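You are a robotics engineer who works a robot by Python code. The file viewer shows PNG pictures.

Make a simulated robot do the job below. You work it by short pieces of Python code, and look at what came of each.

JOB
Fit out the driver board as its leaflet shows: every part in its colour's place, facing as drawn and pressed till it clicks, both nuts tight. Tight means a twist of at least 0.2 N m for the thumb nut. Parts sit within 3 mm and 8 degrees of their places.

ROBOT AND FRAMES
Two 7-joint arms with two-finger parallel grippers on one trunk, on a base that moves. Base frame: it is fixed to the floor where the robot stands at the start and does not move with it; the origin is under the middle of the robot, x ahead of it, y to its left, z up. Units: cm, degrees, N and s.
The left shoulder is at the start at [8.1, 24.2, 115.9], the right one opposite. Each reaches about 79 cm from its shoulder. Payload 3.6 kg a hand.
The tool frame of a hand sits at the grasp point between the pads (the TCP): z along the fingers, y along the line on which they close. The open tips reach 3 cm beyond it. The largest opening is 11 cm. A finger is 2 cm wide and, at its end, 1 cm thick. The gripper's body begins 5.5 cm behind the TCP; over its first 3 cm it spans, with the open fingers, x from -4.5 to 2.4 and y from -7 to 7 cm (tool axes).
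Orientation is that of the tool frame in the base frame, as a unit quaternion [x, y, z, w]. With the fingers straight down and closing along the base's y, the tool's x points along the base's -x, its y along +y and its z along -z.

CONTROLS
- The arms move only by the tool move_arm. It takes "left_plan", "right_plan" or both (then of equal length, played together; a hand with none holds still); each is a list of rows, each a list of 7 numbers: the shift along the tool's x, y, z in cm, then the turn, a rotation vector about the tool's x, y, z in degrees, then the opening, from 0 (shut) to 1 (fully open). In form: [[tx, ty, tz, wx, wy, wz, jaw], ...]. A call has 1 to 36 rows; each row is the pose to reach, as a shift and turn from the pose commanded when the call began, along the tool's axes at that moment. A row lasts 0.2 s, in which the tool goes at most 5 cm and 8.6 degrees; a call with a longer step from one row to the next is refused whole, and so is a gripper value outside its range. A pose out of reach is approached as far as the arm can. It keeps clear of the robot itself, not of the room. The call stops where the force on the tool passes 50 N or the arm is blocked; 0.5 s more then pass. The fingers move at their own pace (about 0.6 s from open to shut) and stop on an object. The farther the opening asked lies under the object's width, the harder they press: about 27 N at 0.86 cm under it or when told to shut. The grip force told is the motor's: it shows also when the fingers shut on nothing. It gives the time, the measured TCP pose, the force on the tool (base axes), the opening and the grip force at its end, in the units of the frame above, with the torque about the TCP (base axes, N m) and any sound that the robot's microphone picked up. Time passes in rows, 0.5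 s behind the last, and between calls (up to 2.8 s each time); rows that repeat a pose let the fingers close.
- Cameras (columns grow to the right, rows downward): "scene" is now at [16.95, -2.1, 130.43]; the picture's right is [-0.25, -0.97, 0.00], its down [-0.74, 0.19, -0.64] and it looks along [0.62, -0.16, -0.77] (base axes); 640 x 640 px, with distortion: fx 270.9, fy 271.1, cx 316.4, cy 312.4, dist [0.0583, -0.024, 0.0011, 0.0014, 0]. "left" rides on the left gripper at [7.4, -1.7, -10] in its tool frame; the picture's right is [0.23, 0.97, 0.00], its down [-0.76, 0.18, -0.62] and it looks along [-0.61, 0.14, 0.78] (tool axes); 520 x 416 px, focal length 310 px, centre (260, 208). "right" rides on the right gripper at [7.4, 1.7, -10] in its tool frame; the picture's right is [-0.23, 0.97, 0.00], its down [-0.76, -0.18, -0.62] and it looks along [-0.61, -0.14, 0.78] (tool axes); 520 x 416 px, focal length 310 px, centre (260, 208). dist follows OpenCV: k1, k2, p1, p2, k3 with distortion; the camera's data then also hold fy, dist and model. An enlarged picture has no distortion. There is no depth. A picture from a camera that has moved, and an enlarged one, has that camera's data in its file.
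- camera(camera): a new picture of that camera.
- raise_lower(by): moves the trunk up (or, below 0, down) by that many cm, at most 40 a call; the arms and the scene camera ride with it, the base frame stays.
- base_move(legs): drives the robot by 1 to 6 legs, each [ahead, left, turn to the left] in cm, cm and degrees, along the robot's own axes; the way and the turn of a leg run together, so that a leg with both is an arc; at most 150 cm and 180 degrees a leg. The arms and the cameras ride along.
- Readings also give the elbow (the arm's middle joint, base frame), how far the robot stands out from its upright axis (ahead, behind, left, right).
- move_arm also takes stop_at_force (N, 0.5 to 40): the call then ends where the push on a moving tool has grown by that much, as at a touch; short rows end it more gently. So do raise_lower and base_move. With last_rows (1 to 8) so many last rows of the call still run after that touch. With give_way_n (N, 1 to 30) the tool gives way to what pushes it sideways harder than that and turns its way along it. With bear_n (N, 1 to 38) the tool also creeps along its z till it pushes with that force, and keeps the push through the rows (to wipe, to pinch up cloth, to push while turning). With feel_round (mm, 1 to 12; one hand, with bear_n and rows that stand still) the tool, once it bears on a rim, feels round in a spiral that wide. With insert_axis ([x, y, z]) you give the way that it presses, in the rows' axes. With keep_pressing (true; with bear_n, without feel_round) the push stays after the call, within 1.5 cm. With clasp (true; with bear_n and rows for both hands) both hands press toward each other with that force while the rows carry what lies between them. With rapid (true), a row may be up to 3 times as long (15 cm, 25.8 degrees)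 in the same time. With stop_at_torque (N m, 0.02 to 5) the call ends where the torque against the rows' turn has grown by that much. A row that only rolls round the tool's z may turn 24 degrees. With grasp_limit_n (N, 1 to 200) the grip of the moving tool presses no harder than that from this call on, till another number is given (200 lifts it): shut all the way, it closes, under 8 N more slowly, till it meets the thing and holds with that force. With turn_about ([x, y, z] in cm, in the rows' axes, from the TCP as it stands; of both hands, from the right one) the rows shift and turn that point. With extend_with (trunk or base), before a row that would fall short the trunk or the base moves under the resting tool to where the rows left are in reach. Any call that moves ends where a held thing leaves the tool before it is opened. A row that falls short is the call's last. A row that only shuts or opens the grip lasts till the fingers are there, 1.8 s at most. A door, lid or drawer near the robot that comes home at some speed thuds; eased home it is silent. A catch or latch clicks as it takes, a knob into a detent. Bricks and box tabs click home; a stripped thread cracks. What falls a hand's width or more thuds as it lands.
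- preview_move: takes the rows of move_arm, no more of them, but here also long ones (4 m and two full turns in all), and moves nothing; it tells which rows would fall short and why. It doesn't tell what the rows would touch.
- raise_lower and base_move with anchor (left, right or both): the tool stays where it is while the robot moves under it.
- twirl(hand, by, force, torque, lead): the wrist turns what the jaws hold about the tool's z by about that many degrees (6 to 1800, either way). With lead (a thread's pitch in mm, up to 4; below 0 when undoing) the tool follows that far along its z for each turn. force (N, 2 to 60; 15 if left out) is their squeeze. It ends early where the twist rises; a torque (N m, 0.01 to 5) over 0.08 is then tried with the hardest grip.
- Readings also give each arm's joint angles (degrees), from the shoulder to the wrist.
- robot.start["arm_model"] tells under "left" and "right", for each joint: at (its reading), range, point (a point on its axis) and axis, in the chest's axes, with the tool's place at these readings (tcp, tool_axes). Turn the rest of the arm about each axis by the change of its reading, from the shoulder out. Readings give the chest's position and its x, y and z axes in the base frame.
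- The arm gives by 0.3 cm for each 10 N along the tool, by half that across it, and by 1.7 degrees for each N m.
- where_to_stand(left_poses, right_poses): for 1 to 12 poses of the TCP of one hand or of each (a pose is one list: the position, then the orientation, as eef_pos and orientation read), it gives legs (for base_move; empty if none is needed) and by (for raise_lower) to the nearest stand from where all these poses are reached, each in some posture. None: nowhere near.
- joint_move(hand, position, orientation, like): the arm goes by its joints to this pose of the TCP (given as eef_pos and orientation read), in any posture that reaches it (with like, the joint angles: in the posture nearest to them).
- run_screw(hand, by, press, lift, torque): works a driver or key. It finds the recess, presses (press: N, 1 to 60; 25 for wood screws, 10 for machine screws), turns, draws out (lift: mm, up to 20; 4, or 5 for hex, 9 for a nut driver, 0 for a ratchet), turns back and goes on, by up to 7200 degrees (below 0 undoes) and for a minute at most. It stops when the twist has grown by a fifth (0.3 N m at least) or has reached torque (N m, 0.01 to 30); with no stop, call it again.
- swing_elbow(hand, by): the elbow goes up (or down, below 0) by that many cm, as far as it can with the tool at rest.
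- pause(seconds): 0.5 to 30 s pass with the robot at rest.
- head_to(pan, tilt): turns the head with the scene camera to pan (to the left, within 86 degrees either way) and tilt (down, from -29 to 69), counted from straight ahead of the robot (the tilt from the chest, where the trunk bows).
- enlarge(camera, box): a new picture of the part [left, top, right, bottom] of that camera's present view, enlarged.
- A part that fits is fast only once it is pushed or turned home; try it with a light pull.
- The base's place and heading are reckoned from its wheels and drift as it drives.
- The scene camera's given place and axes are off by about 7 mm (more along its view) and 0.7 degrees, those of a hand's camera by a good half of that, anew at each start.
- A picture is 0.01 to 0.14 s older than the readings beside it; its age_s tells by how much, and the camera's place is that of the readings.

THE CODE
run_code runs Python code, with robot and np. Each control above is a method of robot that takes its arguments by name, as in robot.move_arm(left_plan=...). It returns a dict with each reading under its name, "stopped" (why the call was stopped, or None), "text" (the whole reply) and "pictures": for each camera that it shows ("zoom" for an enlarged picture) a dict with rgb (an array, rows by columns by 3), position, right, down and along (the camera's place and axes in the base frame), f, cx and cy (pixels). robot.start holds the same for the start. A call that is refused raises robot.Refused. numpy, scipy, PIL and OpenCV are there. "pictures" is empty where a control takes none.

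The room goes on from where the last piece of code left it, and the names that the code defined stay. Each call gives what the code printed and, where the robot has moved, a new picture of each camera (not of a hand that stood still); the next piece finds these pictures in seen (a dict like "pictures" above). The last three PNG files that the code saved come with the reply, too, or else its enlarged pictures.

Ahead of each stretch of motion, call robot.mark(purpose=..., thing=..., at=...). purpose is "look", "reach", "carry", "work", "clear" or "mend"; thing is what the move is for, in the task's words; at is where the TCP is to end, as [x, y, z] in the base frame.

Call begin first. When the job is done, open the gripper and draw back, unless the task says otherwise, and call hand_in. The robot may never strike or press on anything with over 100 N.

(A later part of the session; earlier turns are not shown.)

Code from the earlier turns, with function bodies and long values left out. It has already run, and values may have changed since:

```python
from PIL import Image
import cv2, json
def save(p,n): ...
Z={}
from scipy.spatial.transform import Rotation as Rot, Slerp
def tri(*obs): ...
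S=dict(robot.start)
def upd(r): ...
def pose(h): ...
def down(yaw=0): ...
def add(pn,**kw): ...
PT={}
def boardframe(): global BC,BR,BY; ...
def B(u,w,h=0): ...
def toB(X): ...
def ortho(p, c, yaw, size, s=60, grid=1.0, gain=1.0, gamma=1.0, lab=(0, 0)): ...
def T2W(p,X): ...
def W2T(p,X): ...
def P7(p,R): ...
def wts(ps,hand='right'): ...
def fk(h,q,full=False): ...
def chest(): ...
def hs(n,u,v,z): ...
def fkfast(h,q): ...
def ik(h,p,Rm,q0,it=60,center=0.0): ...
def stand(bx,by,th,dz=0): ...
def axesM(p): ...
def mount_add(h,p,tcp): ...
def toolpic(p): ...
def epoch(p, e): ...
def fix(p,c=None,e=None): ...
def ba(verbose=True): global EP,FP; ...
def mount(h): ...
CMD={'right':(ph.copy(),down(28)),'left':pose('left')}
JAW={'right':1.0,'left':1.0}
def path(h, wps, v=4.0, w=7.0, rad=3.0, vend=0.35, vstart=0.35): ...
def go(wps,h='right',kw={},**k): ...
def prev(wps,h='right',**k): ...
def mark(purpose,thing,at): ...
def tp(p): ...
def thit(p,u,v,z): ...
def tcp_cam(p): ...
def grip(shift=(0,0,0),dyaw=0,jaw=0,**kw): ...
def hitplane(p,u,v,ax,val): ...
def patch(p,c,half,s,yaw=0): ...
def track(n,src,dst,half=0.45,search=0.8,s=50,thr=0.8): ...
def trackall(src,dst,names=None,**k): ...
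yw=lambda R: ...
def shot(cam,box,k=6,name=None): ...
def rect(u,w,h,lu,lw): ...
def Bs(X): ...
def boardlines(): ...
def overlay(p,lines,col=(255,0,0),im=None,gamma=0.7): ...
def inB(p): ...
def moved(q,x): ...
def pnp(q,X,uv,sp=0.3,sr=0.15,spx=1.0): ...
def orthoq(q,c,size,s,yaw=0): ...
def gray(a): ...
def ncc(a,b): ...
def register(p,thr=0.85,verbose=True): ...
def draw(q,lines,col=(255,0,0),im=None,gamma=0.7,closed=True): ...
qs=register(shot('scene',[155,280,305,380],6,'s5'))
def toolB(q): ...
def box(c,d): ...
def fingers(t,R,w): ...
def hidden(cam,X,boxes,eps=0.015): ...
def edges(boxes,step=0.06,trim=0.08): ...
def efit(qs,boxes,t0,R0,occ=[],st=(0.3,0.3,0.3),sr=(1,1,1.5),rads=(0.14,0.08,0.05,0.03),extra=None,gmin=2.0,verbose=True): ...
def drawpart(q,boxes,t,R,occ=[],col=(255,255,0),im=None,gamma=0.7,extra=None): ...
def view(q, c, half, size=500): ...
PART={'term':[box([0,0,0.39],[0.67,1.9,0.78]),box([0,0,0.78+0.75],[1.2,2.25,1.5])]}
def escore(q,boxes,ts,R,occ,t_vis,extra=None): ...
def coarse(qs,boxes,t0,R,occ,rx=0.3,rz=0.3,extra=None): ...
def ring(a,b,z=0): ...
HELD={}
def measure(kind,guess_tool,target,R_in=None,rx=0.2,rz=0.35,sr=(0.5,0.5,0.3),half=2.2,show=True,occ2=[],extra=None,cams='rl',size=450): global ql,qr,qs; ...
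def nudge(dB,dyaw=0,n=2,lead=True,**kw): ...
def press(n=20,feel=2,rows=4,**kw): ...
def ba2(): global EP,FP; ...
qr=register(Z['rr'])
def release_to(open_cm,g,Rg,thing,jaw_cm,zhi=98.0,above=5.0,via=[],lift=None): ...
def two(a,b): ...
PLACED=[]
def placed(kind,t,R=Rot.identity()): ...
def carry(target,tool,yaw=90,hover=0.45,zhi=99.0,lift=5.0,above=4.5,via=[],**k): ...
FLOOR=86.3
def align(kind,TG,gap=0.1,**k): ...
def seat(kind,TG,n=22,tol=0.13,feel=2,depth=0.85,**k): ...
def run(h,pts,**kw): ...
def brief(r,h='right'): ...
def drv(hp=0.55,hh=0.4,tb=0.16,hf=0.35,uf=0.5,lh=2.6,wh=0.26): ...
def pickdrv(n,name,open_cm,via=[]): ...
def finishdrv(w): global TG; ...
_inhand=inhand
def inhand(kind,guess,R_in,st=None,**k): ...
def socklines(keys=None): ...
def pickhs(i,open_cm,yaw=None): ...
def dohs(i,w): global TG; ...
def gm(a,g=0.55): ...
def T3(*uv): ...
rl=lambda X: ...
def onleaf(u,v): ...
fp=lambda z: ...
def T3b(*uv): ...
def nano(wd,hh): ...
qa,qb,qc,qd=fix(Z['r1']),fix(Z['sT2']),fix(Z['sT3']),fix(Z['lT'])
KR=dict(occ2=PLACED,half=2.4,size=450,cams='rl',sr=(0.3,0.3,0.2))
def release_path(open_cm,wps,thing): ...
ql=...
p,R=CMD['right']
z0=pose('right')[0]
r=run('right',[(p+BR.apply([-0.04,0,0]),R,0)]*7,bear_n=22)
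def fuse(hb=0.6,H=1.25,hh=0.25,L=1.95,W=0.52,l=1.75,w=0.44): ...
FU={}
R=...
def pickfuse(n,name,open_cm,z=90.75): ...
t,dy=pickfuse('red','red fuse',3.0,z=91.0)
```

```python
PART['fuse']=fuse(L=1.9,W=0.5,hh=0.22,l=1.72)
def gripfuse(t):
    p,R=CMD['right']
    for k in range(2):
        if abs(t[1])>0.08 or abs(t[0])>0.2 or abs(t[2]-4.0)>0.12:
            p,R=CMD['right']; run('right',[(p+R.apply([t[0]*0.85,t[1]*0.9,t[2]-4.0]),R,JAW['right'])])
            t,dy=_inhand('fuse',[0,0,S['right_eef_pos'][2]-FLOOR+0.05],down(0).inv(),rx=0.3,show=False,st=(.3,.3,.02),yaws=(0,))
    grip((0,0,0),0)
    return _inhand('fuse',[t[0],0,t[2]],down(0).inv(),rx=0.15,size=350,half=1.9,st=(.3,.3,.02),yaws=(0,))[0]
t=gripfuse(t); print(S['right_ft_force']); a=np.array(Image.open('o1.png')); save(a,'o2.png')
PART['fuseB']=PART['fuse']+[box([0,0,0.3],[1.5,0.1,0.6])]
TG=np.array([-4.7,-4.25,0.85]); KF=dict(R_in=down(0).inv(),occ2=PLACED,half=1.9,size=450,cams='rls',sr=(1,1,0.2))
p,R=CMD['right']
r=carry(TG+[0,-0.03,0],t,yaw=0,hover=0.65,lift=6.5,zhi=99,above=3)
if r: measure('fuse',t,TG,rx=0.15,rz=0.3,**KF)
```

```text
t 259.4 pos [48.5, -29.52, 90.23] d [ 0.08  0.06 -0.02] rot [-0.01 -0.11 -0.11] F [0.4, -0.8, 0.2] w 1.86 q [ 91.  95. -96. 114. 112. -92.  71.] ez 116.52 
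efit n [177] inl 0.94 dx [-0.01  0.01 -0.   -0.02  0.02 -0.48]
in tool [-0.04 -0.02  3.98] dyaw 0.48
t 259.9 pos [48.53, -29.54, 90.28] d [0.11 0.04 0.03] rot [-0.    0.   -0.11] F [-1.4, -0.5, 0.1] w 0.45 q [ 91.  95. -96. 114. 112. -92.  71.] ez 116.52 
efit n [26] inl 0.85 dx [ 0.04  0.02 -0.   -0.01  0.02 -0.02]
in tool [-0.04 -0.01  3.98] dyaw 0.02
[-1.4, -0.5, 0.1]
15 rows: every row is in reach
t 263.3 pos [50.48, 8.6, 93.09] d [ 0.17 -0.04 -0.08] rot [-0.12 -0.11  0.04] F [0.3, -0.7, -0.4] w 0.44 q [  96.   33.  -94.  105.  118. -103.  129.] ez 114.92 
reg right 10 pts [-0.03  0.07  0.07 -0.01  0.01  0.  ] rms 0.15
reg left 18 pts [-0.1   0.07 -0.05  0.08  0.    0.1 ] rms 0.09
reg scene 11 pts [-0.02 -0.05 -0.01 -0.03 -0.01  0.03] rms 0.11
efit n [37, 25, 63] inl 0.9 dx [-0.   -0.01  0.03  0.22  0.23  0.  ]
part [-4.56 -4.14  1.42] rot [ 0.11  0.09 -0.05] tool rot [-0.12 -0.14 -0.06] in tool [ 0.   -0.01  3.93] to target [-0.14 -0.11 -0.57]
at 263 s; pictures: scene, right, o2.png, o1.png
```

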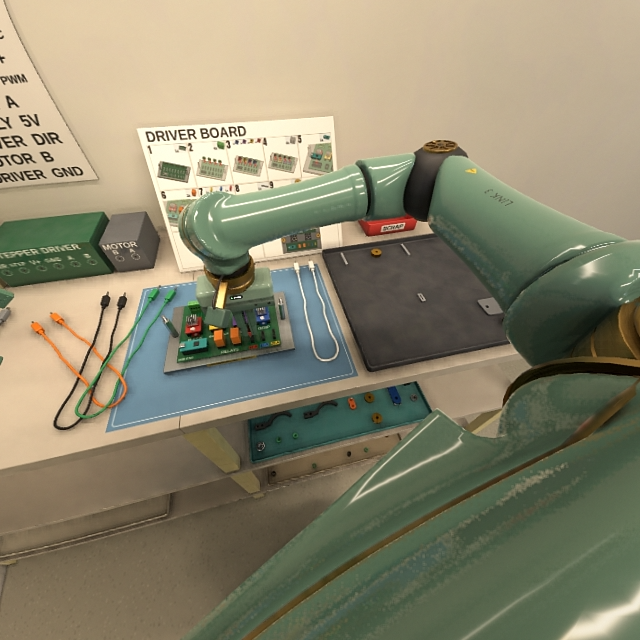

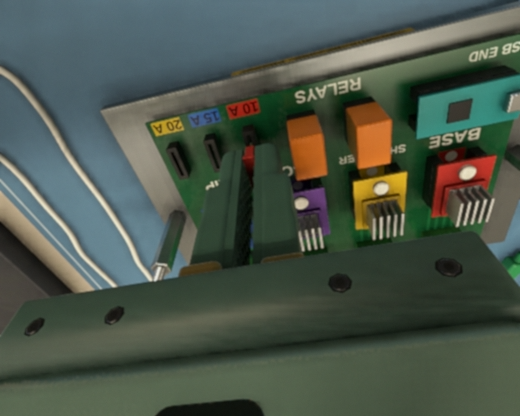

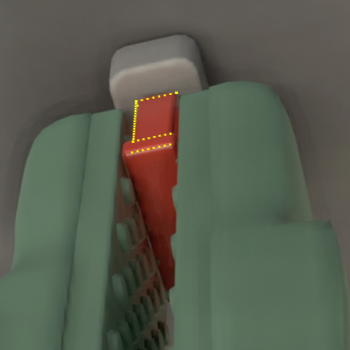

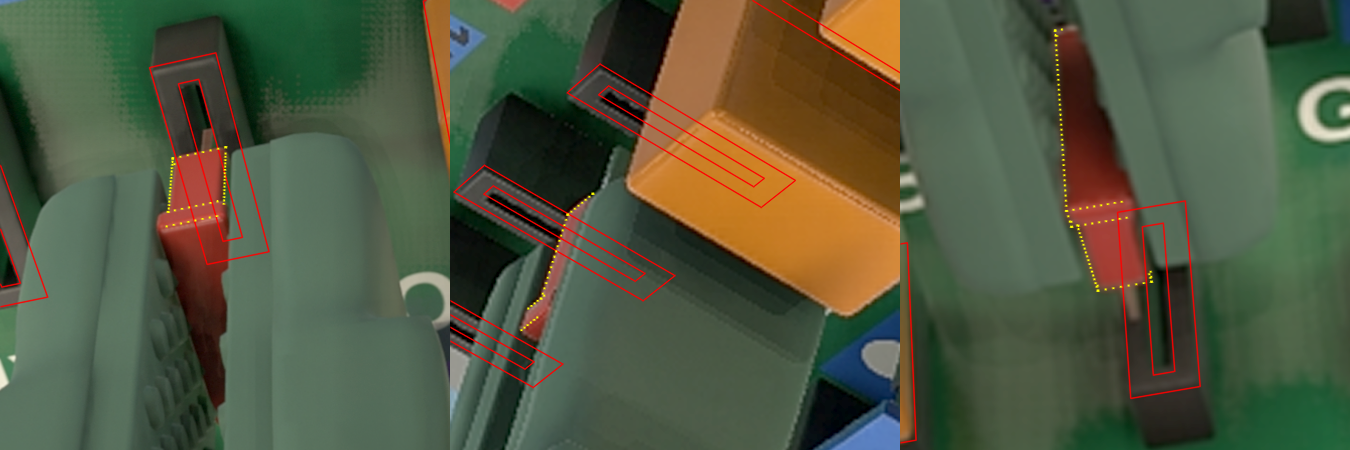

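```python
V3=[view(q,HELD['t']+[0,0,0.3],1.9,450) for q in(qr,ql,qs)]
X,e=T3b((208,130),(171,148),(236,319)); print(X,e,X-HELD['t'])
save(np.hstack([gm(view(q,X,0.9,350)['rgb'],0.5) for q in(qr,ql,qs)]),'o1.png')
```

```text
[-5.24 -4.12  1.32] [0.01, 0.02, 0.01] [-0.68  0.02 -0.1 ]
at 263 s; pictures: o1.png
```

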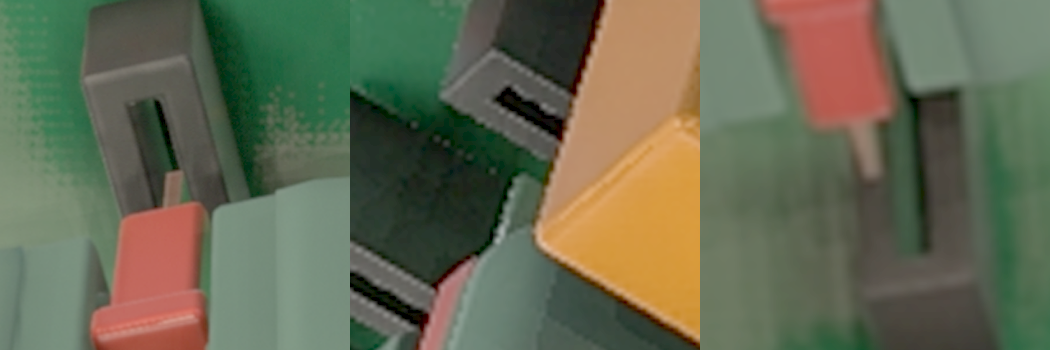

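```python
PART['fuse0']=PART['fuse']; PART['fuse']=PART['fuse0']+[box([0,0,0.25],[1.38,0.1,0.7])]
def seatfuse(w):
    TG=np.array([-4.7,w,0.93]); k=dict(KF,size=300,show=False)
    HELD['err']=TG-HELD['t']; HELD['R']=HELD['Rt']*down(0).inv()
    e=align('fuse',TG,gap=0.13,**k)
    if e>0.09: HELD['R']=HELD['Rt']*down(0).inv(); e=align('fuse',TG,gap=0.13,**k)
    if e>0.13: return
    mark('work',HELD['thing'],CMD['right'][0]-[0,0,0.8])
    if e<=0.06:
        p,R=CMD['right']; z0=pose('right')[0]
        r=run('right',[(p+BR.apply([0.4*HELD['err'][0],0.7*HELD['err'][1],0]),R,0)]*7,bear_n=18); print('went',BR.inv().apply(pose('right')[0]-z0)); HELD['deep']=0.033*max(0,S['right_ft_force'][2])
    else: r=press(20,2); HELD['deep']=0
    measure('fuse',HELD['tool'],[-4.7,w,0.25],rx=0.1,rz=0.15,**dict(KF,size=350))
    return 'heard' in r['text']
ok=seatfuse(-4.26); print(ok)
```

```text
t 263.9 pos [50.48, 8.58, 92.67] d [ 0.27  0.03 -0.14] rot [-0.01 -0.11  0.04] F [-0.2, 1.0, -0.3] w 0.44 q [  96.   33.  -94.  105.  117. -102.  128.] ez 114.82 
reg right 9 pts [ 0.04  0.08  0.15 -0.05 -0.02  0.08] rms 0.19
reg left 18 pts [-0.11  0.07 -0.05  0.08  0.    0.1 ] rms 0.09
reg scene 11 pts [-0.02 -0.05 -0.02 -0.03 -0.01  0.03] rms 0.11
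efit n [49, 38, 78] inl 0.9 dx [-0.    0.01 -0.01  0.84  0.33  0.  ]
part [-4.59 -4.2   1.12] rot [ 0.79  0.25 -0.07] tool rot [-0.05 -0.09 -0.07] in tool [0.01 0.   3.92] to target [-0.11 -0.06 -0.19]
cmd [-0.08 -0.11 -0.36] got [-0.03 -0.06 -0.31]
t 264.4 pos [50.37, 8.44, 92.63] d [ 0.23 -0.07 -0.12] rot [-0.01 -0.11  0.04] F [0.8, -0.2, 0.8] w 0.44 q [  96.   33.  -94.  105.  117. -102.  129.] ez 114.55 
reg right 10 pts [-0.07  0.11  0.08 -0.02 -0.02  0.06] rms 0.21
reg left 18 pts [-0.11  0.06 -0.05  0.07  0.    0.1 ] rms 0.09
reg scene 11 pts [-0.03 -0.05 -0.01 -0.03 -0.01  0.03] rms 0.11
efit n [52, 39, 82] inl 0.91 dx [ 0.01 -0.   -0.    0.81  0.27  0.01]
part [-4.69 -4.24  1.02] rot [ 0.78  0.22 -0.03] tool rot [-0.03 -0.05 -0.04] in tool [0.02 0.   3.9 ] to target [-0.01 -0.02 -0.09]
cmd [-0.06 -0.05 -0.06] got [-0.1  -0.04 -0.09]
t 266.0 pos [50.36, 8.44, 91.73] d [0. 0. 0.] rot [0. 0. 0.] F [1.1, 0.0, 17.2] w 0.44 q [  94.   33.  -94.  105.  115. -102.  128.] ez 113.9 ['heard: snap']
went [-0.01 -0.   -0.9 ]
reg right 10 pts [-0.11  0.1   0.1   0.01  0.04  0.05] rms 0.18
reg left 18 pts [-0.11 -0.08 -0.08 -0.06 -0.03  0.03] rms 0.09
reg scene 11 pts [-0.03 -0.05 -0.01 -0.03 -0.01  0.03] rms 0.11
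efit n [48, 34, 66] inl 0.82 dx [ 0.01  0.01 -0.01  0.26 -0.01  0.01]
part [-4.69 -4.24  0.27] rot [ 0.4  -0.29 -0.08] tool rot [ 0.14 -0.29 -0.08] in tool [-0.   -0.02  3.92] to target [-0.01 -0.02 -0.02]
True
at 266 s; pictures: scene, right, o1.png
```

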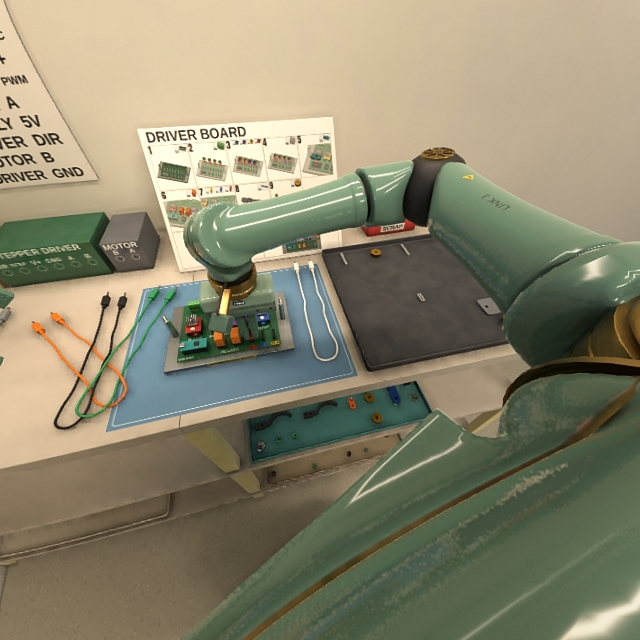

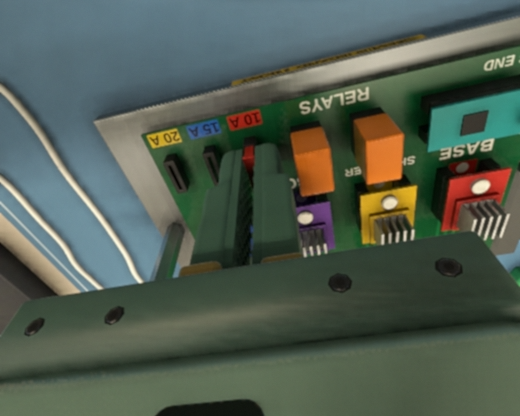

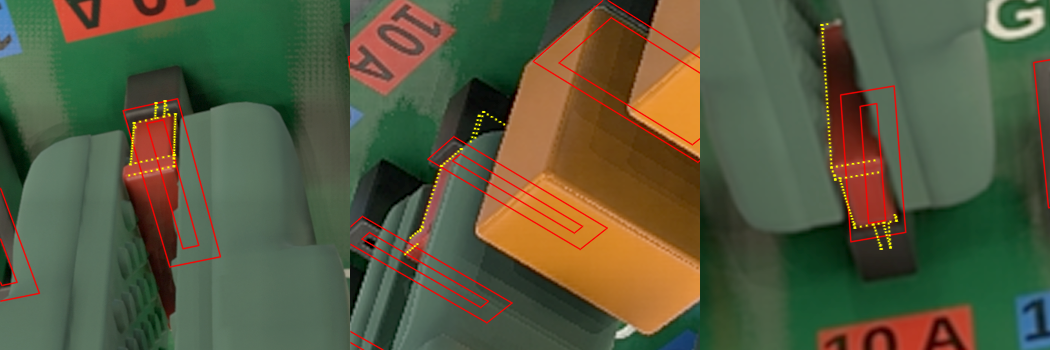

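```python
placed('fuse0',[-4.7,-4.25,0.27])
def release_path(open_cm,wps,thing):
    p,R=CMD['right']; j=JAW['right']; JAW['right']=open_cm/11; ok=prev(wps); JAW['right']=j
    if not ok: return None
    mark('clear',HELD.get('thing','part'),p); run('right',[(p,R,open_cm/11)])
    CMD['right']=(p-[0,0,HELD.pop('deep',0)],R)
    mark('reach',thing,wps[-1][0]); HELD['thing']=thing
    return run('right',path('right',wps))
def dofuse(n,name,w,open_cm):
    FB=PART['fuse']; PART['fuse']=PART['fuse0']
    try:
        t,dy=pickfuse(n,name,open_cm,z=90.4); a=np.array(Image.open('o1.png'))
        if np.abs(t[:2]).max()>0.5: return
        t=gripfuse(t)
    finally: PART['fuse']=FB
    if not 0.3<S['right_width']<0.6: print('bad grip'); return
    TG=np.array([-4.7,w,0.93])
    r=carry(TG+[-0.08,-0.08,0],t-[0,0,0.05],yaw=0,hover=0.5,lift=6.5,zhi=99,above=3)
    if not r: return
    measure('fuse',t,TG,rx=0.15,rz=0.3,**dict(KF,size=300)); save(np.hstack([cv2.resize(a,(300,300)),np.array(Image.open('o1.png'))]),'o2.png')
    if np.abs(HELD['err'][:2]).max()<0.45: return seatfuse(w)
ok=dofuse('blue','blue fuse',-6.355,0.9); print(ok)
```

```text
21 rows: every row is in reach
t 267.9 pos [50.4, 8.42, 91.77] d [ 0.04 -0.02  0.04] rot [0.03 0.34 0.11] F [-0.4, 0.3, 0.9] w 0.87 q [  95.   33.  -94.  105.  116. -102.  128.] ez 113.95 
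t 272.6 pos [44.71, -52.38, 90.78] d [-0.13  0.09  0.38] rot [-0.37 -0.32  0.08] F [-0.2, 0.0, -0.5] w 1.8 q [ 109.  108. -108.   82.  117.  -97.   28.] ez 114.2 
efit n [176] inl 0.88 dx [ 0.01  0.01 -0.   -0.    0.01  0.17]
in tool [-0.29 -0.23  4.53] dyaw 0.83
t 273.2 pos [45.01, -52.61, 90.16] d [ 0.09  0.01 -0.09] rot [ 0.   -0.   -0.11] F [0.5, 0.0, 1.0] w 1.8 q [ 109.  107. -109.   81.  117.  -95.   27.] ez 114.4 
efit n [178] inl 0.87 dx [-0.01  0.   -0.   -0.03 -0.02 -0.69]
in tool [-0.01 -0.03  3.91] dyaw 0.69
t 273.7 pos [45.04, -52.61, 90.12] d [ 0.12  0.01 -0.13] rot [ 0.01  0.11 -0.11] F [-0.5, 0.3, 0.3] w 0.45 q [ 109.  107. -109.   81.  117.  -95.   27.] ez 114.4 
efit n [34] inl 0.88 dx [-0.01 -0.02 -0.   -0.    0.01  0.01]
in tool [ 0.   -0.05  3.91] dyaw -0.01
20 rows: every row is in reach
t 278.1 pos [50.29, 6.56, 92.94] d [ 0.35 -0.   -0.04] rot [ 0.01  0.11 -0.42] F [0.7, 0.1, -1.0] w 0.45 q [  95.   36.  -94.  108.  117. -103.  128.] ez 114.85 
reg right 7 pts [ 0.02  0.17  0.05 -0.02 -0.04  0.04] rms 0.32
reg left 19 pts [-0.08 -0.04 -0.15  0.1  -0.04  0.07] rms 0.1
reg scene 10 pts [-0.04 -0.05 -0.01 -0.03 -0.01  0.02] rms 0.12
efit n [59, 61, 86] inl 0.88 dx [-0.03  0.03  0.01  1.17  1.88  0.01]
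part [-4.61 -6.09  1.54] rot [ 1.12  1.95 -0.33] tool rot [-0.05  0.07 -0.34] in tool [0.12 0.   3.76] to target [-0.09 -0.26 -0.61]
t 278.7 pos [50.25, 6.42, 92.54] d [0.4  0.08 0.04] rot [ 0.13  0.22 -0.08] F [0.1, 0.1, -0.4] w 0.45 q [  94.   36.  -94.  108.  116. -102.  127.] ez 114.43 
reg right 8 pts [-0.14  0.05  0.06 -0.02 -0.02  0.12] rms 0.3
reg left 19 pts [-0.07 -0.05 -0.15  0.11 -0.04  0.06] rms 0.09
reg scene 10 pts [-0.03 -0.05 -0.01 -0.03 -0.01  0.02] rms 0.11
efit n [49, 50, 80] inl 0.87 dx [-0.03 -0.01 -0.01  0.02  1.81  0.02]
part [-4.67 -6.35  1.05] rot [0.07 1.9  0.2 ] tool rot [0.04 0.09 0.18] in tool [ 0.11 -0.04  3.79] to target [-0.03 -0.01 -0.12]
cmd [-0.05 -0.23 -0.48] got [-0.07 -0.26 -0.49]
t 280.3 pos [50.1, 6.38, 91.71] d [0. 0. 0.] rot [0. 0. 0.] F [-0.7, -0.5, 18.2] w 0.45 q [  93.   36.  -94.  108.  114. -101.  127.] ez 113.55 ['heard: snap']
went [-0.14 -0.06 -0.83]
reg right 7 pts [-0.11  0.01  0.01 -0.01 -0.03  0.03] rms 0.22
reg left 19 pts [-0.16 -0.01 -0.03 -0.03  0.01  0.1 ] rms 0.07
reg scene 9 pts [-0.02 -0.04 -0.01 -0.02  0.    0.02] rms 0.06
efit n [41, 24, 59] inl 0.81 dx [ 0.01 -0.01 -0.02 -0.01  0.26  0.  ]
part [-4.66 -6.35  0.24] rot [ 0.16 -0.02  0.15] tool rot [ 0.17 -0.28  0.15] in tool [ 0.06 -0.04  3.79] to target [-0.04 -0.01  0.01]
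True
at 280 s; pictures: scene, right, o2.png, o1.png
```

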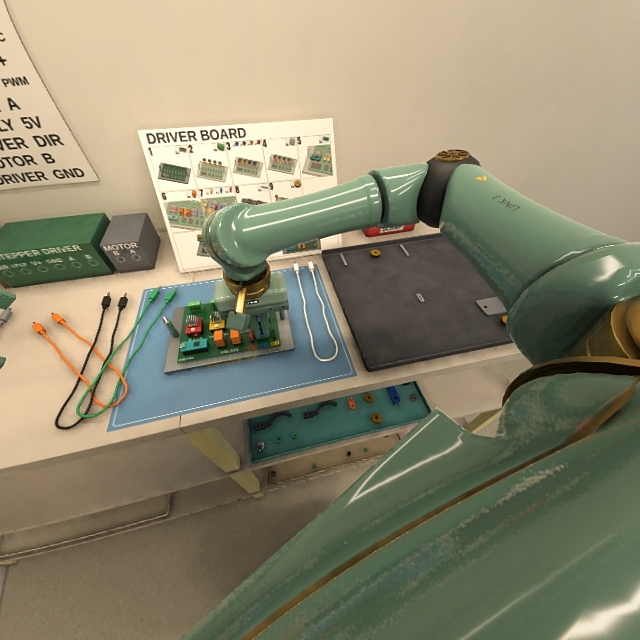

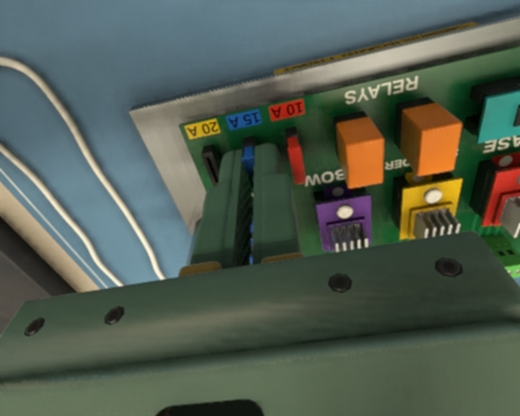

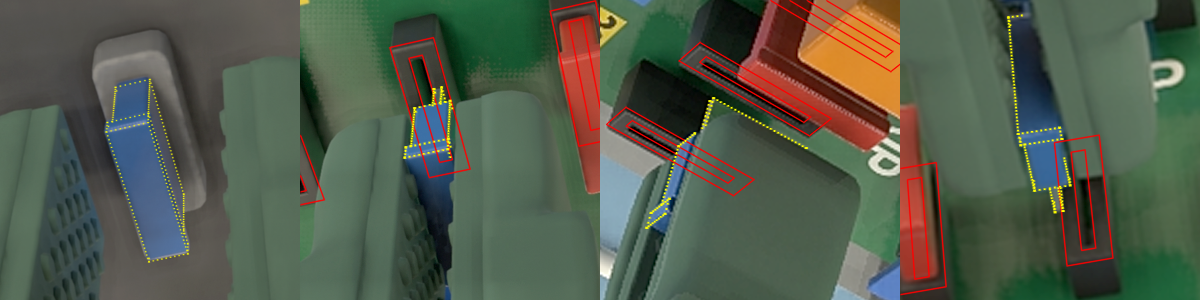

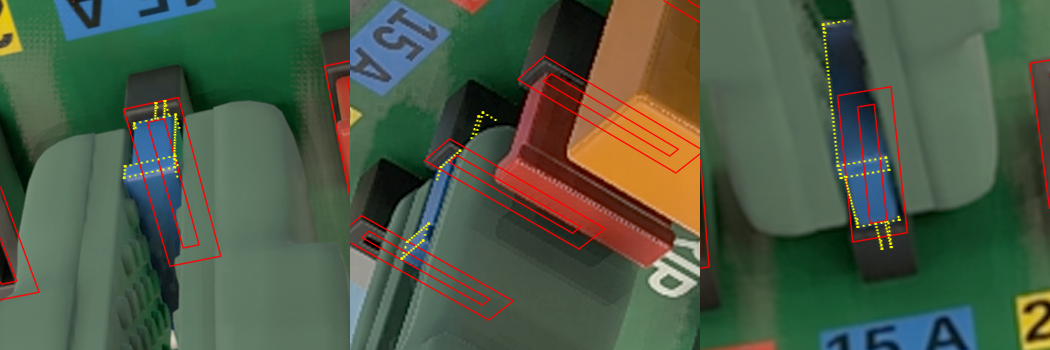

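```python
placed('fuse0',[-4.7,-6.35,0.26])
ok=dofuse('yel','yellow fuse',-8.455,0.95); print(ok)
```

```text
22 rows: every row is in reach
t 282.1 pos [50.06, 6.39, 91.76] d [-0.04  0.01  0.05] rot [-0.12 -0.11 -0.  ] F [-0.7, -0.9, 0.2] w 0.88 q [  94.   36.  -94.  108.  114. -101.  127.] ez 114.0 
t 287.0 pos [43.58, -59.13, 90.5] d [-0.32 -0.17  0.1 ] rot [-0.33  0.25 -0.03] F [0.1, 0.2, 0.4] w 1.8 q [ 105.  104. -108.   64.  122.  -94.   12.] ez 115.47 
efit n [174] inl 0.97 dx [-0.    0.01 -0.   -0.45 -0.    0.34]
in tool [-0.33  0.07  4.25] dyaw 0.66
t 287.6 pos [43.76, -59.01, 90.39] d [-0.11  0.1   0.14] rot [-0.01 -0.11  0.  ] F [-0.7, 0.0, -0.2] w 1.8 q [ 105.  103. -108.   63.  122.  -93.   12.] ez 115.12 
efit n [176] inl 0.93 dx [-0.    0.02 -0.   -0.53 -0.01 -0.69]
in tool [-0.12 -0.13  4.14] dyaw 0.69
t 288.0 pos [44.06, -59.0, 90.17] d [0.11 0.24 0.06] rot [0. 0. 0.] F [-0.2, -0.4, -0.2] w 1.8 q [ 105.  103. -109.   63.  122.  -92.   11.] ez 115.38 
efit n [176] inl 0.93 dx [-0.    0.02 -0.   -0.56 -0.   -0.5 ]
in tool [ 0.03 -0.1   3.92] dyaw 0.5
t 288.6 pos [44.09, -59.03, 90.22] d [0.14 0.21 0.11] rot [0. 0. 0.] F [0.0, 0.4, -0.6] w 0.43 q [ 105.  102. -109.   63.  122.  -92.   11.] ez 115.37 
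efit n [36] inl 0.94 dx [-0.01 -0.   -0.    0.01  0.    0.05]
in tool [ 0.05 -0.03  3.92] dyaw -0.05
21 rows: every row is in reach
t 293.2 pos [49.91, 4.64, 93.2] d [0.26 0.18 0.21] rot [ 0.11 -0.01  0.04] F [0.5, -0.2, 0.0] w 0.43 q [  94.   40.  -93.  111.  117. -103.  127.] ez 114.65 
reg right 9 pts [-0.12  0.2   0.02  0.02 -0.09  0.08] rms 0.35
reg left 19 pts [-0.1  -0.15 -0.07 -0.02 -0.01  0.02] rms 0.05
reg scene 11 pts [-0.02 -0.04 -0.01 -0.03 -0.01  0.02] rms 0.1
efit n [47, 47, 109] inl 0.88 dx [ 0.   -0.    0.01 -0.75  0.22  0.03]
part [-4.57 -8.18  1.69] rot [-0.79  0.31 -0.03] tool rot [-0.04  0.08 -0.06] in tool [ 0.09 -0.05  3.82] to target [-0.13 -0.28 -0.76]
t 293.8 pos [49.8, 4.58, 92.7] d [0.27 0.35 0.34] rot [ 0.11 -0.01  0.04] F [-0.7, 0.0, 0.5] w 0.43 q [  94.   40.  -93.  111.  116. -103.  127.] ez 114.22 
reg right 10 pts [-0.04  0.07 -0.07 -0.01 -0.04  0.11] rms 0.31
reg left 19 pts [-0.1  -0.16 -0.07 -0.01 -0.01  0.02] rms 0.05
reg scene 11 pts [-0.03 -0.05 -0.01 -0.03 -0.    0.02] rms 0.1
efit n [47, 55, 92] inl 0.88 dx [-0.    0.    0.02 -0.55  0.97  1.03]
part [-4.67 -8.34  1.09] rot [-0.56  1.01  0.99] tool rot [-0.01  0.04 -0.04] in tool [ 0.09 -0.03  3.87] to target [-0.03 -0.11 -0.16]
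cmd [-0.08 -0.25 -0.63] got [-0.1  -0.16 -0.6 ]
t 294.4 pos [49.84, 4.47, 92.71] d [0.34 0.34 0.37] rot [ 0.11 -0.01  0.04] F [0.3, 1.3, 0.7] w 0.43 q [  94.   40.  -93.  111.  116. -103.  127.] ez 114.4 
reg right 8 pts [-0.13  0.09  0.04 -0.01 -0.03  0.1 ] rms 0.3
reg left 19 pts [-0.1  -0.16 -0.06 -0.01 -0.01  0.01] rms 0.05
reg scene 11 pts [-0.03 -0.05 -0.01 -0.03 -0.    0.02] rms 0.1
efit n [47, 56, 108] inl 0.86 dx [ 0.   -0.01 -0.02 -1.19  1.35  0.02]
part [-4.71 -8.45  1.02] rot [-1.15  1.35 -0.01] tool rot [ 0.05  0.   -0.04] in tool [ 0.09 -0.06  3.88] to target [ 0.01 -0.   -0.09]
cmd [-0.02 -0.1  -0.03] got [-0.04 -0.11 -0.07]
t 296.0 pos [49.77, 4.4, 91.86] d [0. 0. 0.] rot [0. 0. 0.] F [-0.5, -0.2, 18.1] w 0.43 q [  92.   40.  -93.  111.  114. -102.  127.] ez 113.68 ['heard: snap']
went [-0.06 -0.08 -0.85]
reg right 10 pts [-0.01  0.03  0.12 -0.01 -0.04  0.04] rms 0.28
reg left 18 pts [-0.09 -0.06 -0.04 -0.05 -0.    0.04] rms 0.06
reg scene 11 pts [-0.03 -0.05 -0.01 -0.03 -0.    0.02] rms 0.1
efit n [41, 33, 89] inl 0.8 dx [ 0.02 -0.01 -0.03  0.01 -0.04  0.01]
part [-4.72 -8.44  0.32] rot [ 0.18 -0.16 -0.14] tool rot [ 0.17 -0.11 -0.15] in tool [ 0.09 -0.03  3.82] to target [ 0.02 -0.02 -0.07]
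True
at 296 s; pictures: scene, right, o2.png, o1.png
```

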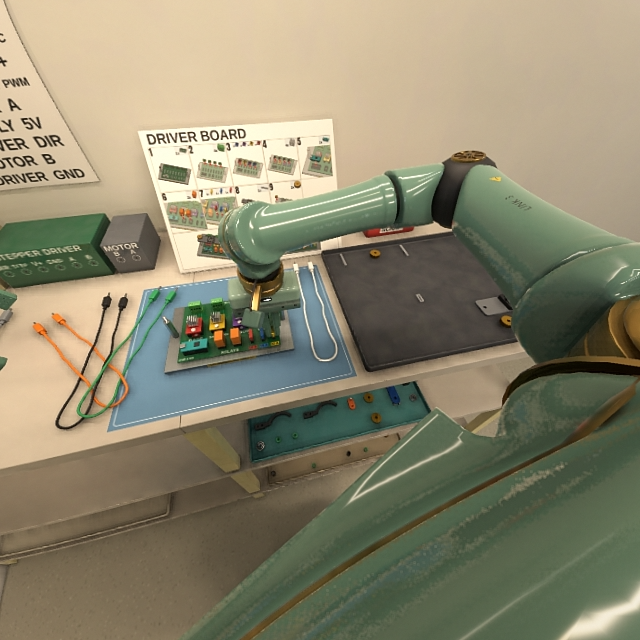

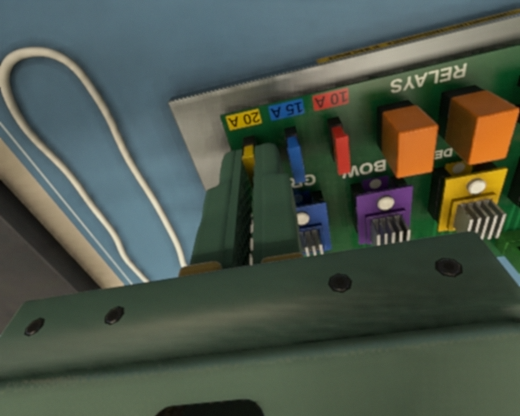

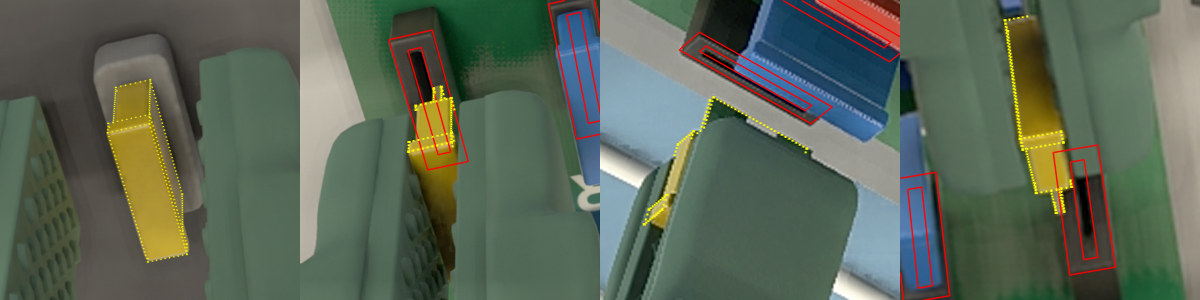

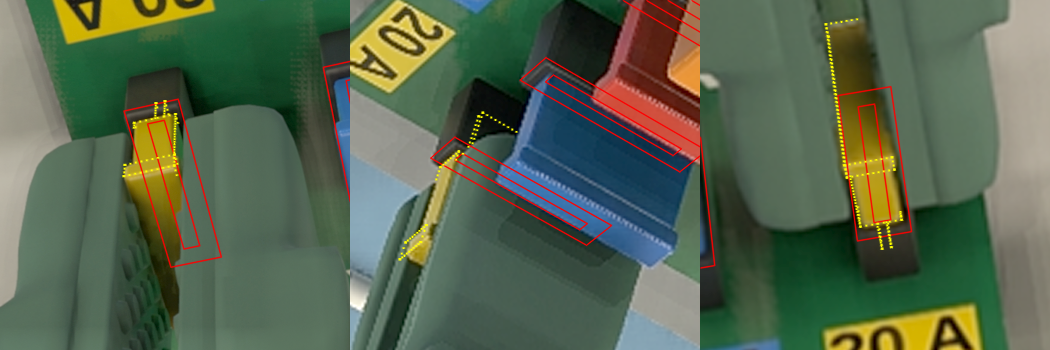

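```python
placed('fuse0',[-4.7,-8.45,0.27])
cb,yb=two('holeL','holeR'); print(cb,yb,np.linalg.norm(PT['holeL']-PT['holeR']))
a=ortho(Z['rT0'],cb,yb-90,(7,26),50,1.0,gamma=0.7); b=ortho(Z['sT3'],cb,yb-90,(7,26),50,1.0,gamma=0.7)
save(np.vstack([a,b]),'o1.png')
ql=register(shot('left',[195,25,400,205],6,'ll')); q5=register(Z['r5'])
VP=[view(ql,np.array([0,10.7,4.5]),1.5,400),view(q5,np.array([0,-10.7,4.5]),1.5,400),view(fix(Z['lT']),PT['nutB']-[0,0,0.5],2,400),view(fix(Z['r4']),PT['nutB']-[0,0,0.5],2,400)]
def circ(c,r,n=40):
    a=np.linspace(0,2*np.pi,n,endpoint=False); return np.array(c)+r*np.stack([np.cos(a),np.sin(a),0*a],1),np.stack([-np.sin(a),np.cos(a),0*a],1)
ims=[draw(v,[circ([0,s*10.7,5.2],0.3)[0],circ([0,s*10.7,4.0],0.3)[0]]) for v,s in zip(VP[:2],(1,-1))]+[draw(v,[circ(PT['nutB'],1.3)[0],circ(PT['nutB'],0.3)[0],circ(PT['nutB']-[0,0,0.8],1.3)[0]]) for v in VP[2:]]
save(np.hstack(ims),'o2.png')
```

```text
[ 39.5  -51.43  86.83] 81.84603726888842 21.449960019973933
reg left 18 pts [-0.09 -0.06 -0.04 -0.05 -0.    0.04] rms 0.06
reg right 16 pts [ 0.11 -0.02  0.05 -0.06 -0.13  0.09] rms 0.18
at 296 s; pictures: o1.png, o2.png
```

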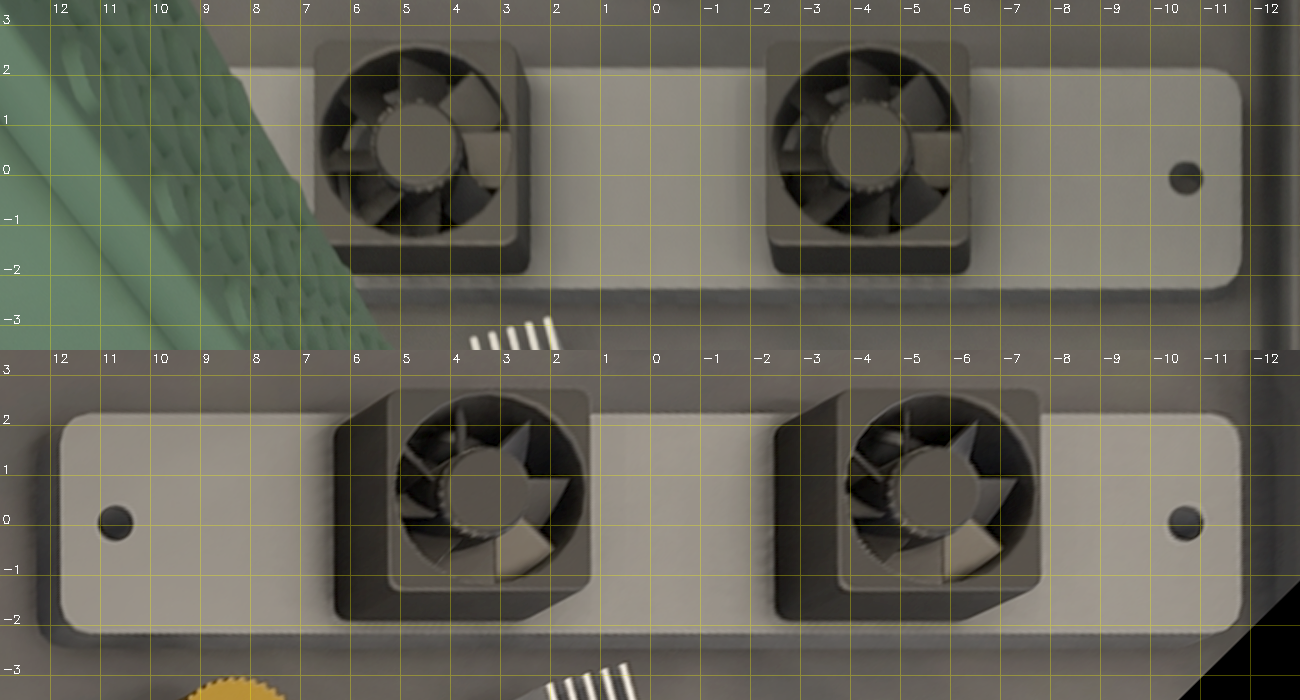

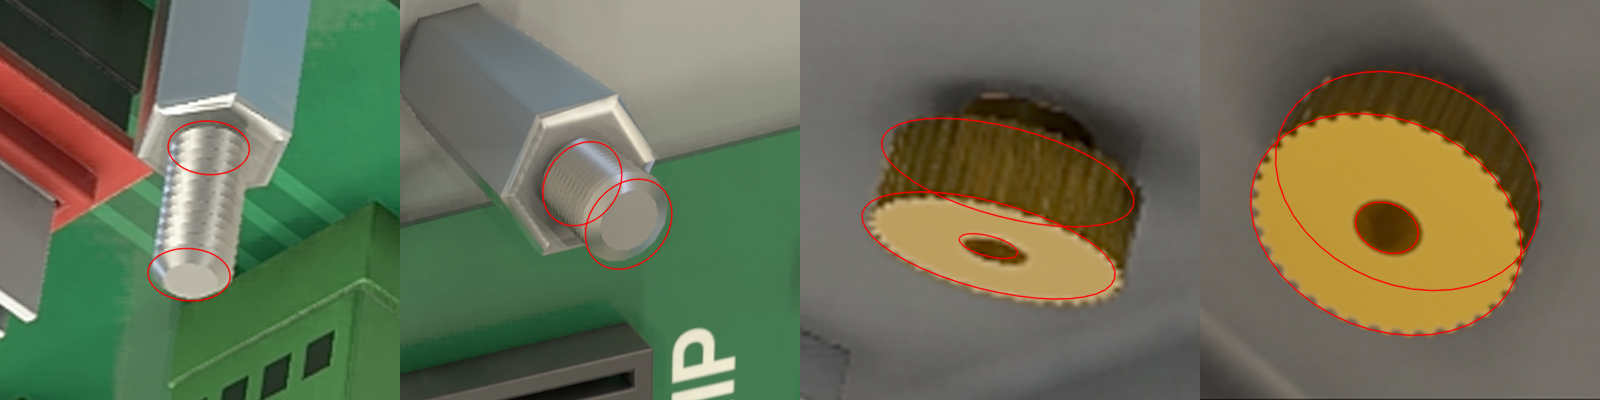

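```python
PART['bar']=[box([0,0,0.2],[4.4,23.6,0.4]),box([0,4.4,0.9],[4,4,1.0]),box([0,-4.4,0.9],[4,4,1.0])]
def holes(z=0.4):
    a=circ([0,10.7,z],0.35,30); b=circ([0,-10.7,z],0.35,30); return np.concatenate([a[0],b[0]]),np.concatenate([a[1],b[1]])
g=np.array([cb[0],cb[1],FLOOR+3+1.0]); p,R=CMD['right']
wps=[(np.array([p[0],p[1],98.0]),down(yw(R)),0.95/11),(g+[0,0,6.5],down(yb),5.8/11),(g,down(yb),5.8/11)]
r=release_path(0.95,wps,'fan bar')
if r:
    if np.linalg.norm(pose('right')[0]-CMD['right'][0])>0.3 or np.degrees((pose('right')[1]*CMD['right'][1].inv()).magnitude())>0.35: CMD['right']=pose('right')
    t,dy=_inhand('bar',[0,0,S['right_eef_pos'][2]-FLOOR-0.05],down(90).inv(),size=700,half=6,st=(.3,.3,.1),yaws=(-1,0,1),box=[120,0,400,260])
    print(tcp_cam(Z['rh'])[0])
```

```text
19 rows: every row is in reach
t 297.6 pos [49.72, 4.4, 91.9] d [-0.05  0.    0.04] rot [-0.12 -0.11 -0.  ] F [-0.6, 0.9, 0.4] w 0.9 q [  93.   40.  -94.  111.  114. -102.  127.] ez 114.06 
t 302.2 pos [39.42, -51.3, 90.04] d [-0.08  0.13 -0.26] rot [0.01 0.16 0.29] F [-0.8, -0.5, -1.0] w 5.8 q [ 110.  118. -108.   93.  115.  -98.  -61.] ez 113.61 
efit n [1210] inl 0.95 dx [-0.02  0.    0.08  0.02 -0.58  0.11]
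in tool [ 0.25 -0.15  3.77] dyaw -0.11
[ 39.33 -51.21  90.14]
at 302 s; pictures: scene, right, o1.png
```

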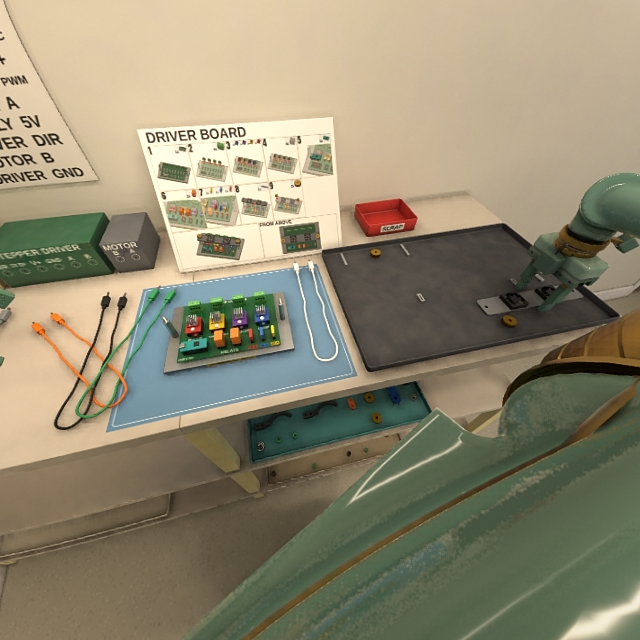

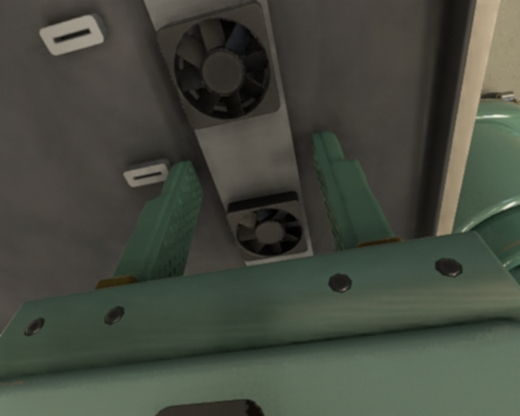

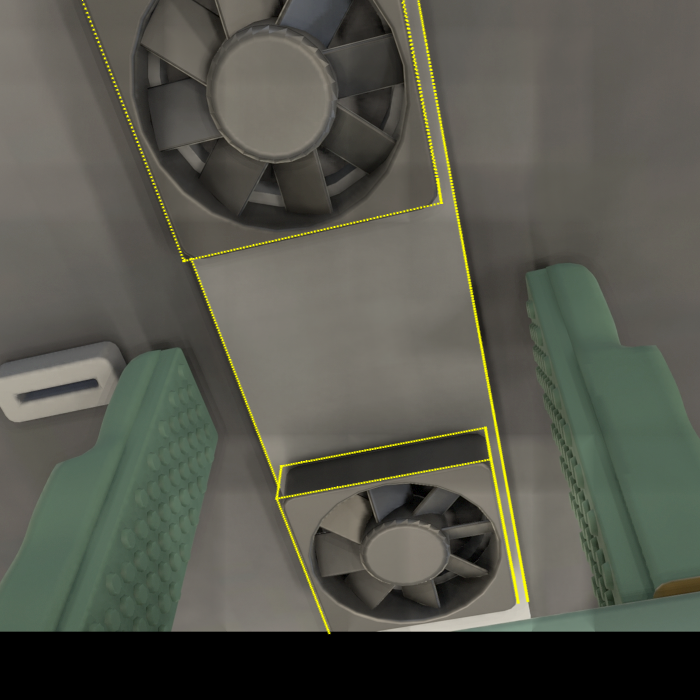

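```python
p,R=CMD['right']; j=5.1/11
pts=[(p+R.apply([0.24,-0.13,z]),R,j) for z in(0.1,0.35,0.55,0.7,0.8,0.9,1.0,1.1)]
r=run('right',pts,stop_at_force=2.5)
t,dy=_inhand('bar',[0,0,3.05],down(90).inv(),rx=0.2,size=500,half=5,st=(.3,.3,.2),yaws=(0,),box=[120,0,400,260])
```

```text
t 304.3 pos [39.6, -51.72, 89.47] d [0. 0. 0.] rot [0. 0. 0.] F [-1.0, 0.5, 1.2] w 5.08 q [ 110.  117. -110.   91.  114.  -96.  -62.] ez 113.63 ["stopped in row 8 (right hand): the force on the tool changed by as much as was asked; the commanded pose now lies on the row's line, as far along as the tool got"]
efit n [1174] inl 0.93 dx [-0.   -0.01 -0.03 -0.23 -0.58  0.09]
in tool [-0.2   0.09  3.02] dyaw -0.09
at 304 s; pictures: scene, right, o1.png
```

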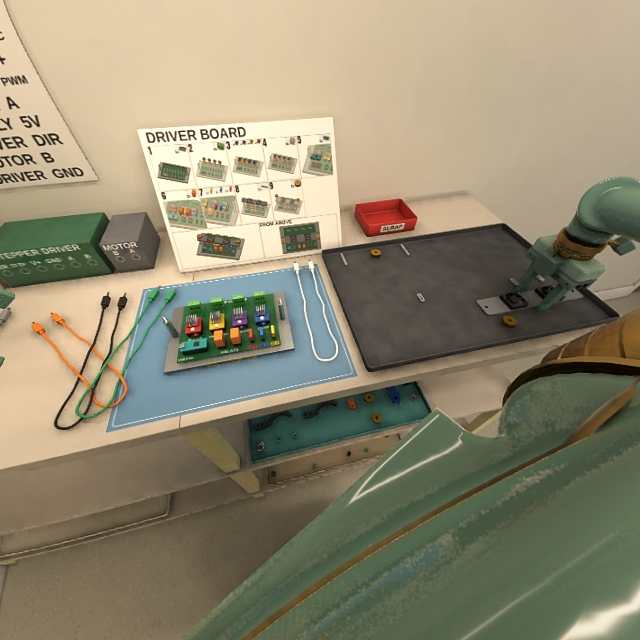

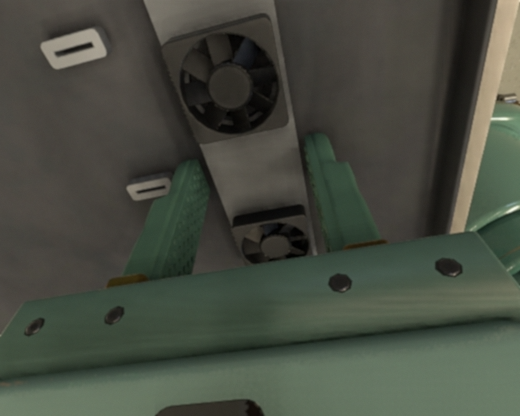

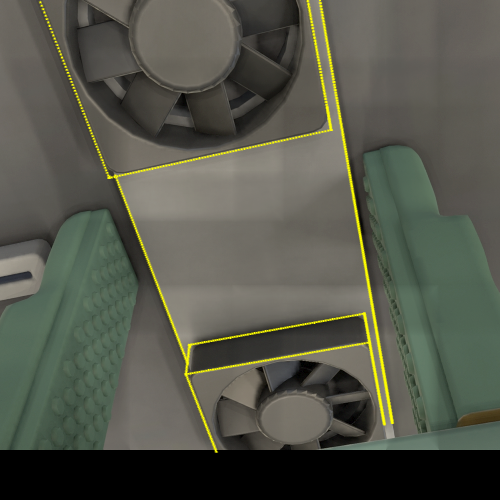

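```python
r=grip((0,0.03,-0.03),0)
if 4.1<S['right_width']<4.5:
    p,R=CMD['right']; mark('carry','fan bar',B(0,0,8.8))
    r=go([(p+[0,0,3.5],R,0)],v=1.5)
    t,dy=_inhand('bar',[-0.2,0,3.03],down(90).inv(),rx=0.15,size=500,half=5,st=(.3,.3,.2),yaws=(0,),box=[120,0,400,260])
```

```text
t 305.3 pos [39.57, -51.78, 89.47] d [-0.   -0.06 -0.03] rot [0. 0. 0.] F [-0.1, 1.1, -0.4] w 4.36 q [ 110.  117. -109.   91.  114.  -96.  -62.] ez 113.62 
t 306.7 pos [39.54, -51.64, 92.93] d [-0.03  0.08 -0.07] rot [0. 0. 0.] F [-0.4, -0.6, -0.9] w 4.36 q [ 106.  118. -102.   93.  118. -103.  -59.] ez 114.72 
efit n [1106] inl 0.95 dx [-0.03 -0.02 -0.   -0.1  -0.95  0.08]
in tool [-0.2  -0.02  3.03] dyaw -0.08
at 307 s; pictures: scene, right, o1.png
```

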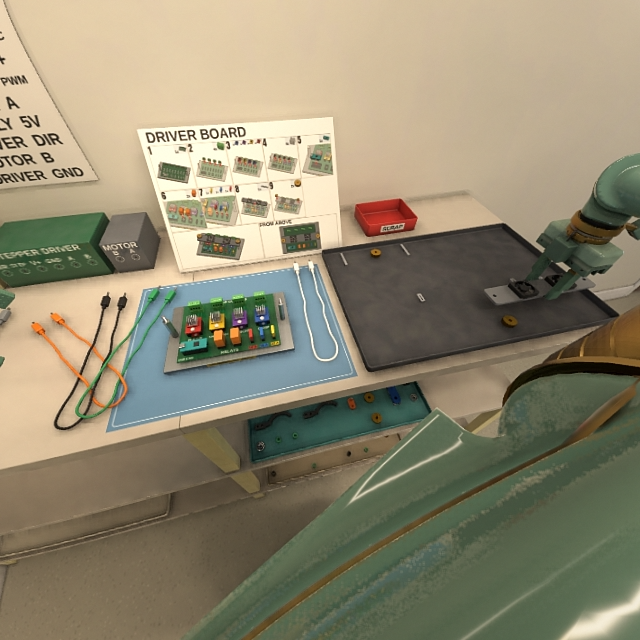

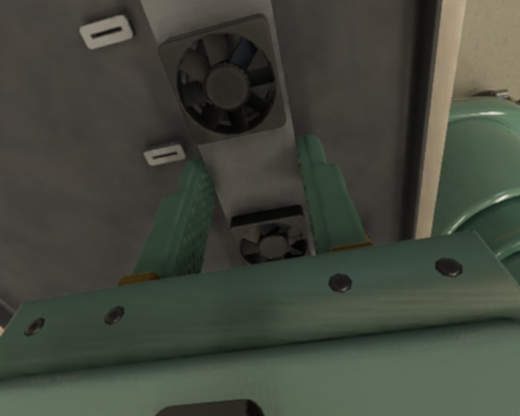

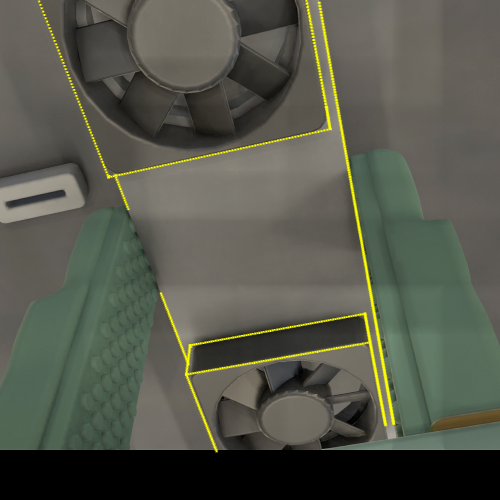

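```python
tool=t.copy(); TG=np.array([0,0,5.2]); p,R=CMD['right']; g=B(-0.1,-0.08,6.0)-down(BY+90).apply(tool)
wps=[(np.array([43,-40,99.]),down(BY+90.5),0),(g+[0,0,2.6],down(BY+90),0),(g,down(BY+90),0)]
if prev(wps,v=3.2):
    r=go(wps,v=3.2,rad=4)
def measbar(show=True):
    global qr,ql,qs
    qr=register(shot('right',[130,0,500,260],6,'rr')); ql=register(shot('left',[195,25,400,215],6,'ll')); qs=register(shot('scene',[140,255,310,380],6,'ss'))
    tt,Rt=toolB(qr); occ=fingers(tt,Rt,S['right_width']+0.06); R0=Rt*down(90).inv(); t0=tt+Rt.apply(tool)
    t1=coarse([ql,qs,qr],PART['bar'],t0,R0,occ,0.35,0.4,holes())
    t,R=efit([qr,ql,qs],PART['bar'],t1,R0,occ,rads=(0.15,0.08,0.05,0.03),sr=(1,1,1),extra=holes())
    HELD.update(t=t,R=R,tt=tt,Rt=Rt,tool=Rt.inv().apply(t-tt)); hl=t+R.apply([0,10.7,0]); hr=t+R.apply([0,-10.7,0])
    print('bar',t,R.as_rotvec(degrees=True),'tool rot',R0.as_rotvec(degrees=True),'holes',hl,hr,'in tool',HELD['tool'])
    if show:
        rows=[]
        for q in(ql,qs):
            rows.append(np.hstack([drawpart(v,PART['bar'],t,R,occ,extra=holes(),im=draw(v,[circ([0,s*10.7,5.2],0.3)[0]])) for s in(1,-1) for v in[view(q,np.array([0,s*10.7,t[2]]),2.6,320)]]))
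        save(np.hstack(rows),'o1.png')
    return t,R
measbar();
```

```text
24 rows: every row is in reach
t 312.6 pos [55.86, 11.86, 96.71] d [ 0.36  0.   -0.01] rot [-0.24  0.1  -0.23] F [0.4, -0.4, -0.1] w 4.36 q [  96.   25.  -88.   87.  123. -111.   33.] ez 115.41 
reg right 9 pts [ 0.   -0.18  0.01 -0.03 -0.06  0.05] rms 0.28
reg left 19 pts [-0.06 -0.07 -0.07  0.04 -0.02  0.06] rms 0.1
reg scene 12 pts [-0.03 -0.05 -0.01 -0.03 -0.01  0.04] rms 0.09
efit n [1138, 1297, 1183] inl 0.74 dx [ 0.02 -0.02  0.01 -0.07 -0.04 -0.14]
bar [0.26 0.   5.97] [-0.27 -0.02 -0.53] tool rot [-0.2   0.02 -0.39] holes [ 0.36 10.7   5.92] [  0.17 -10.7    6.02] in tool [-0.17 -0.03  3.04]
at 313 s; pictures: scene, right, o1.png
```

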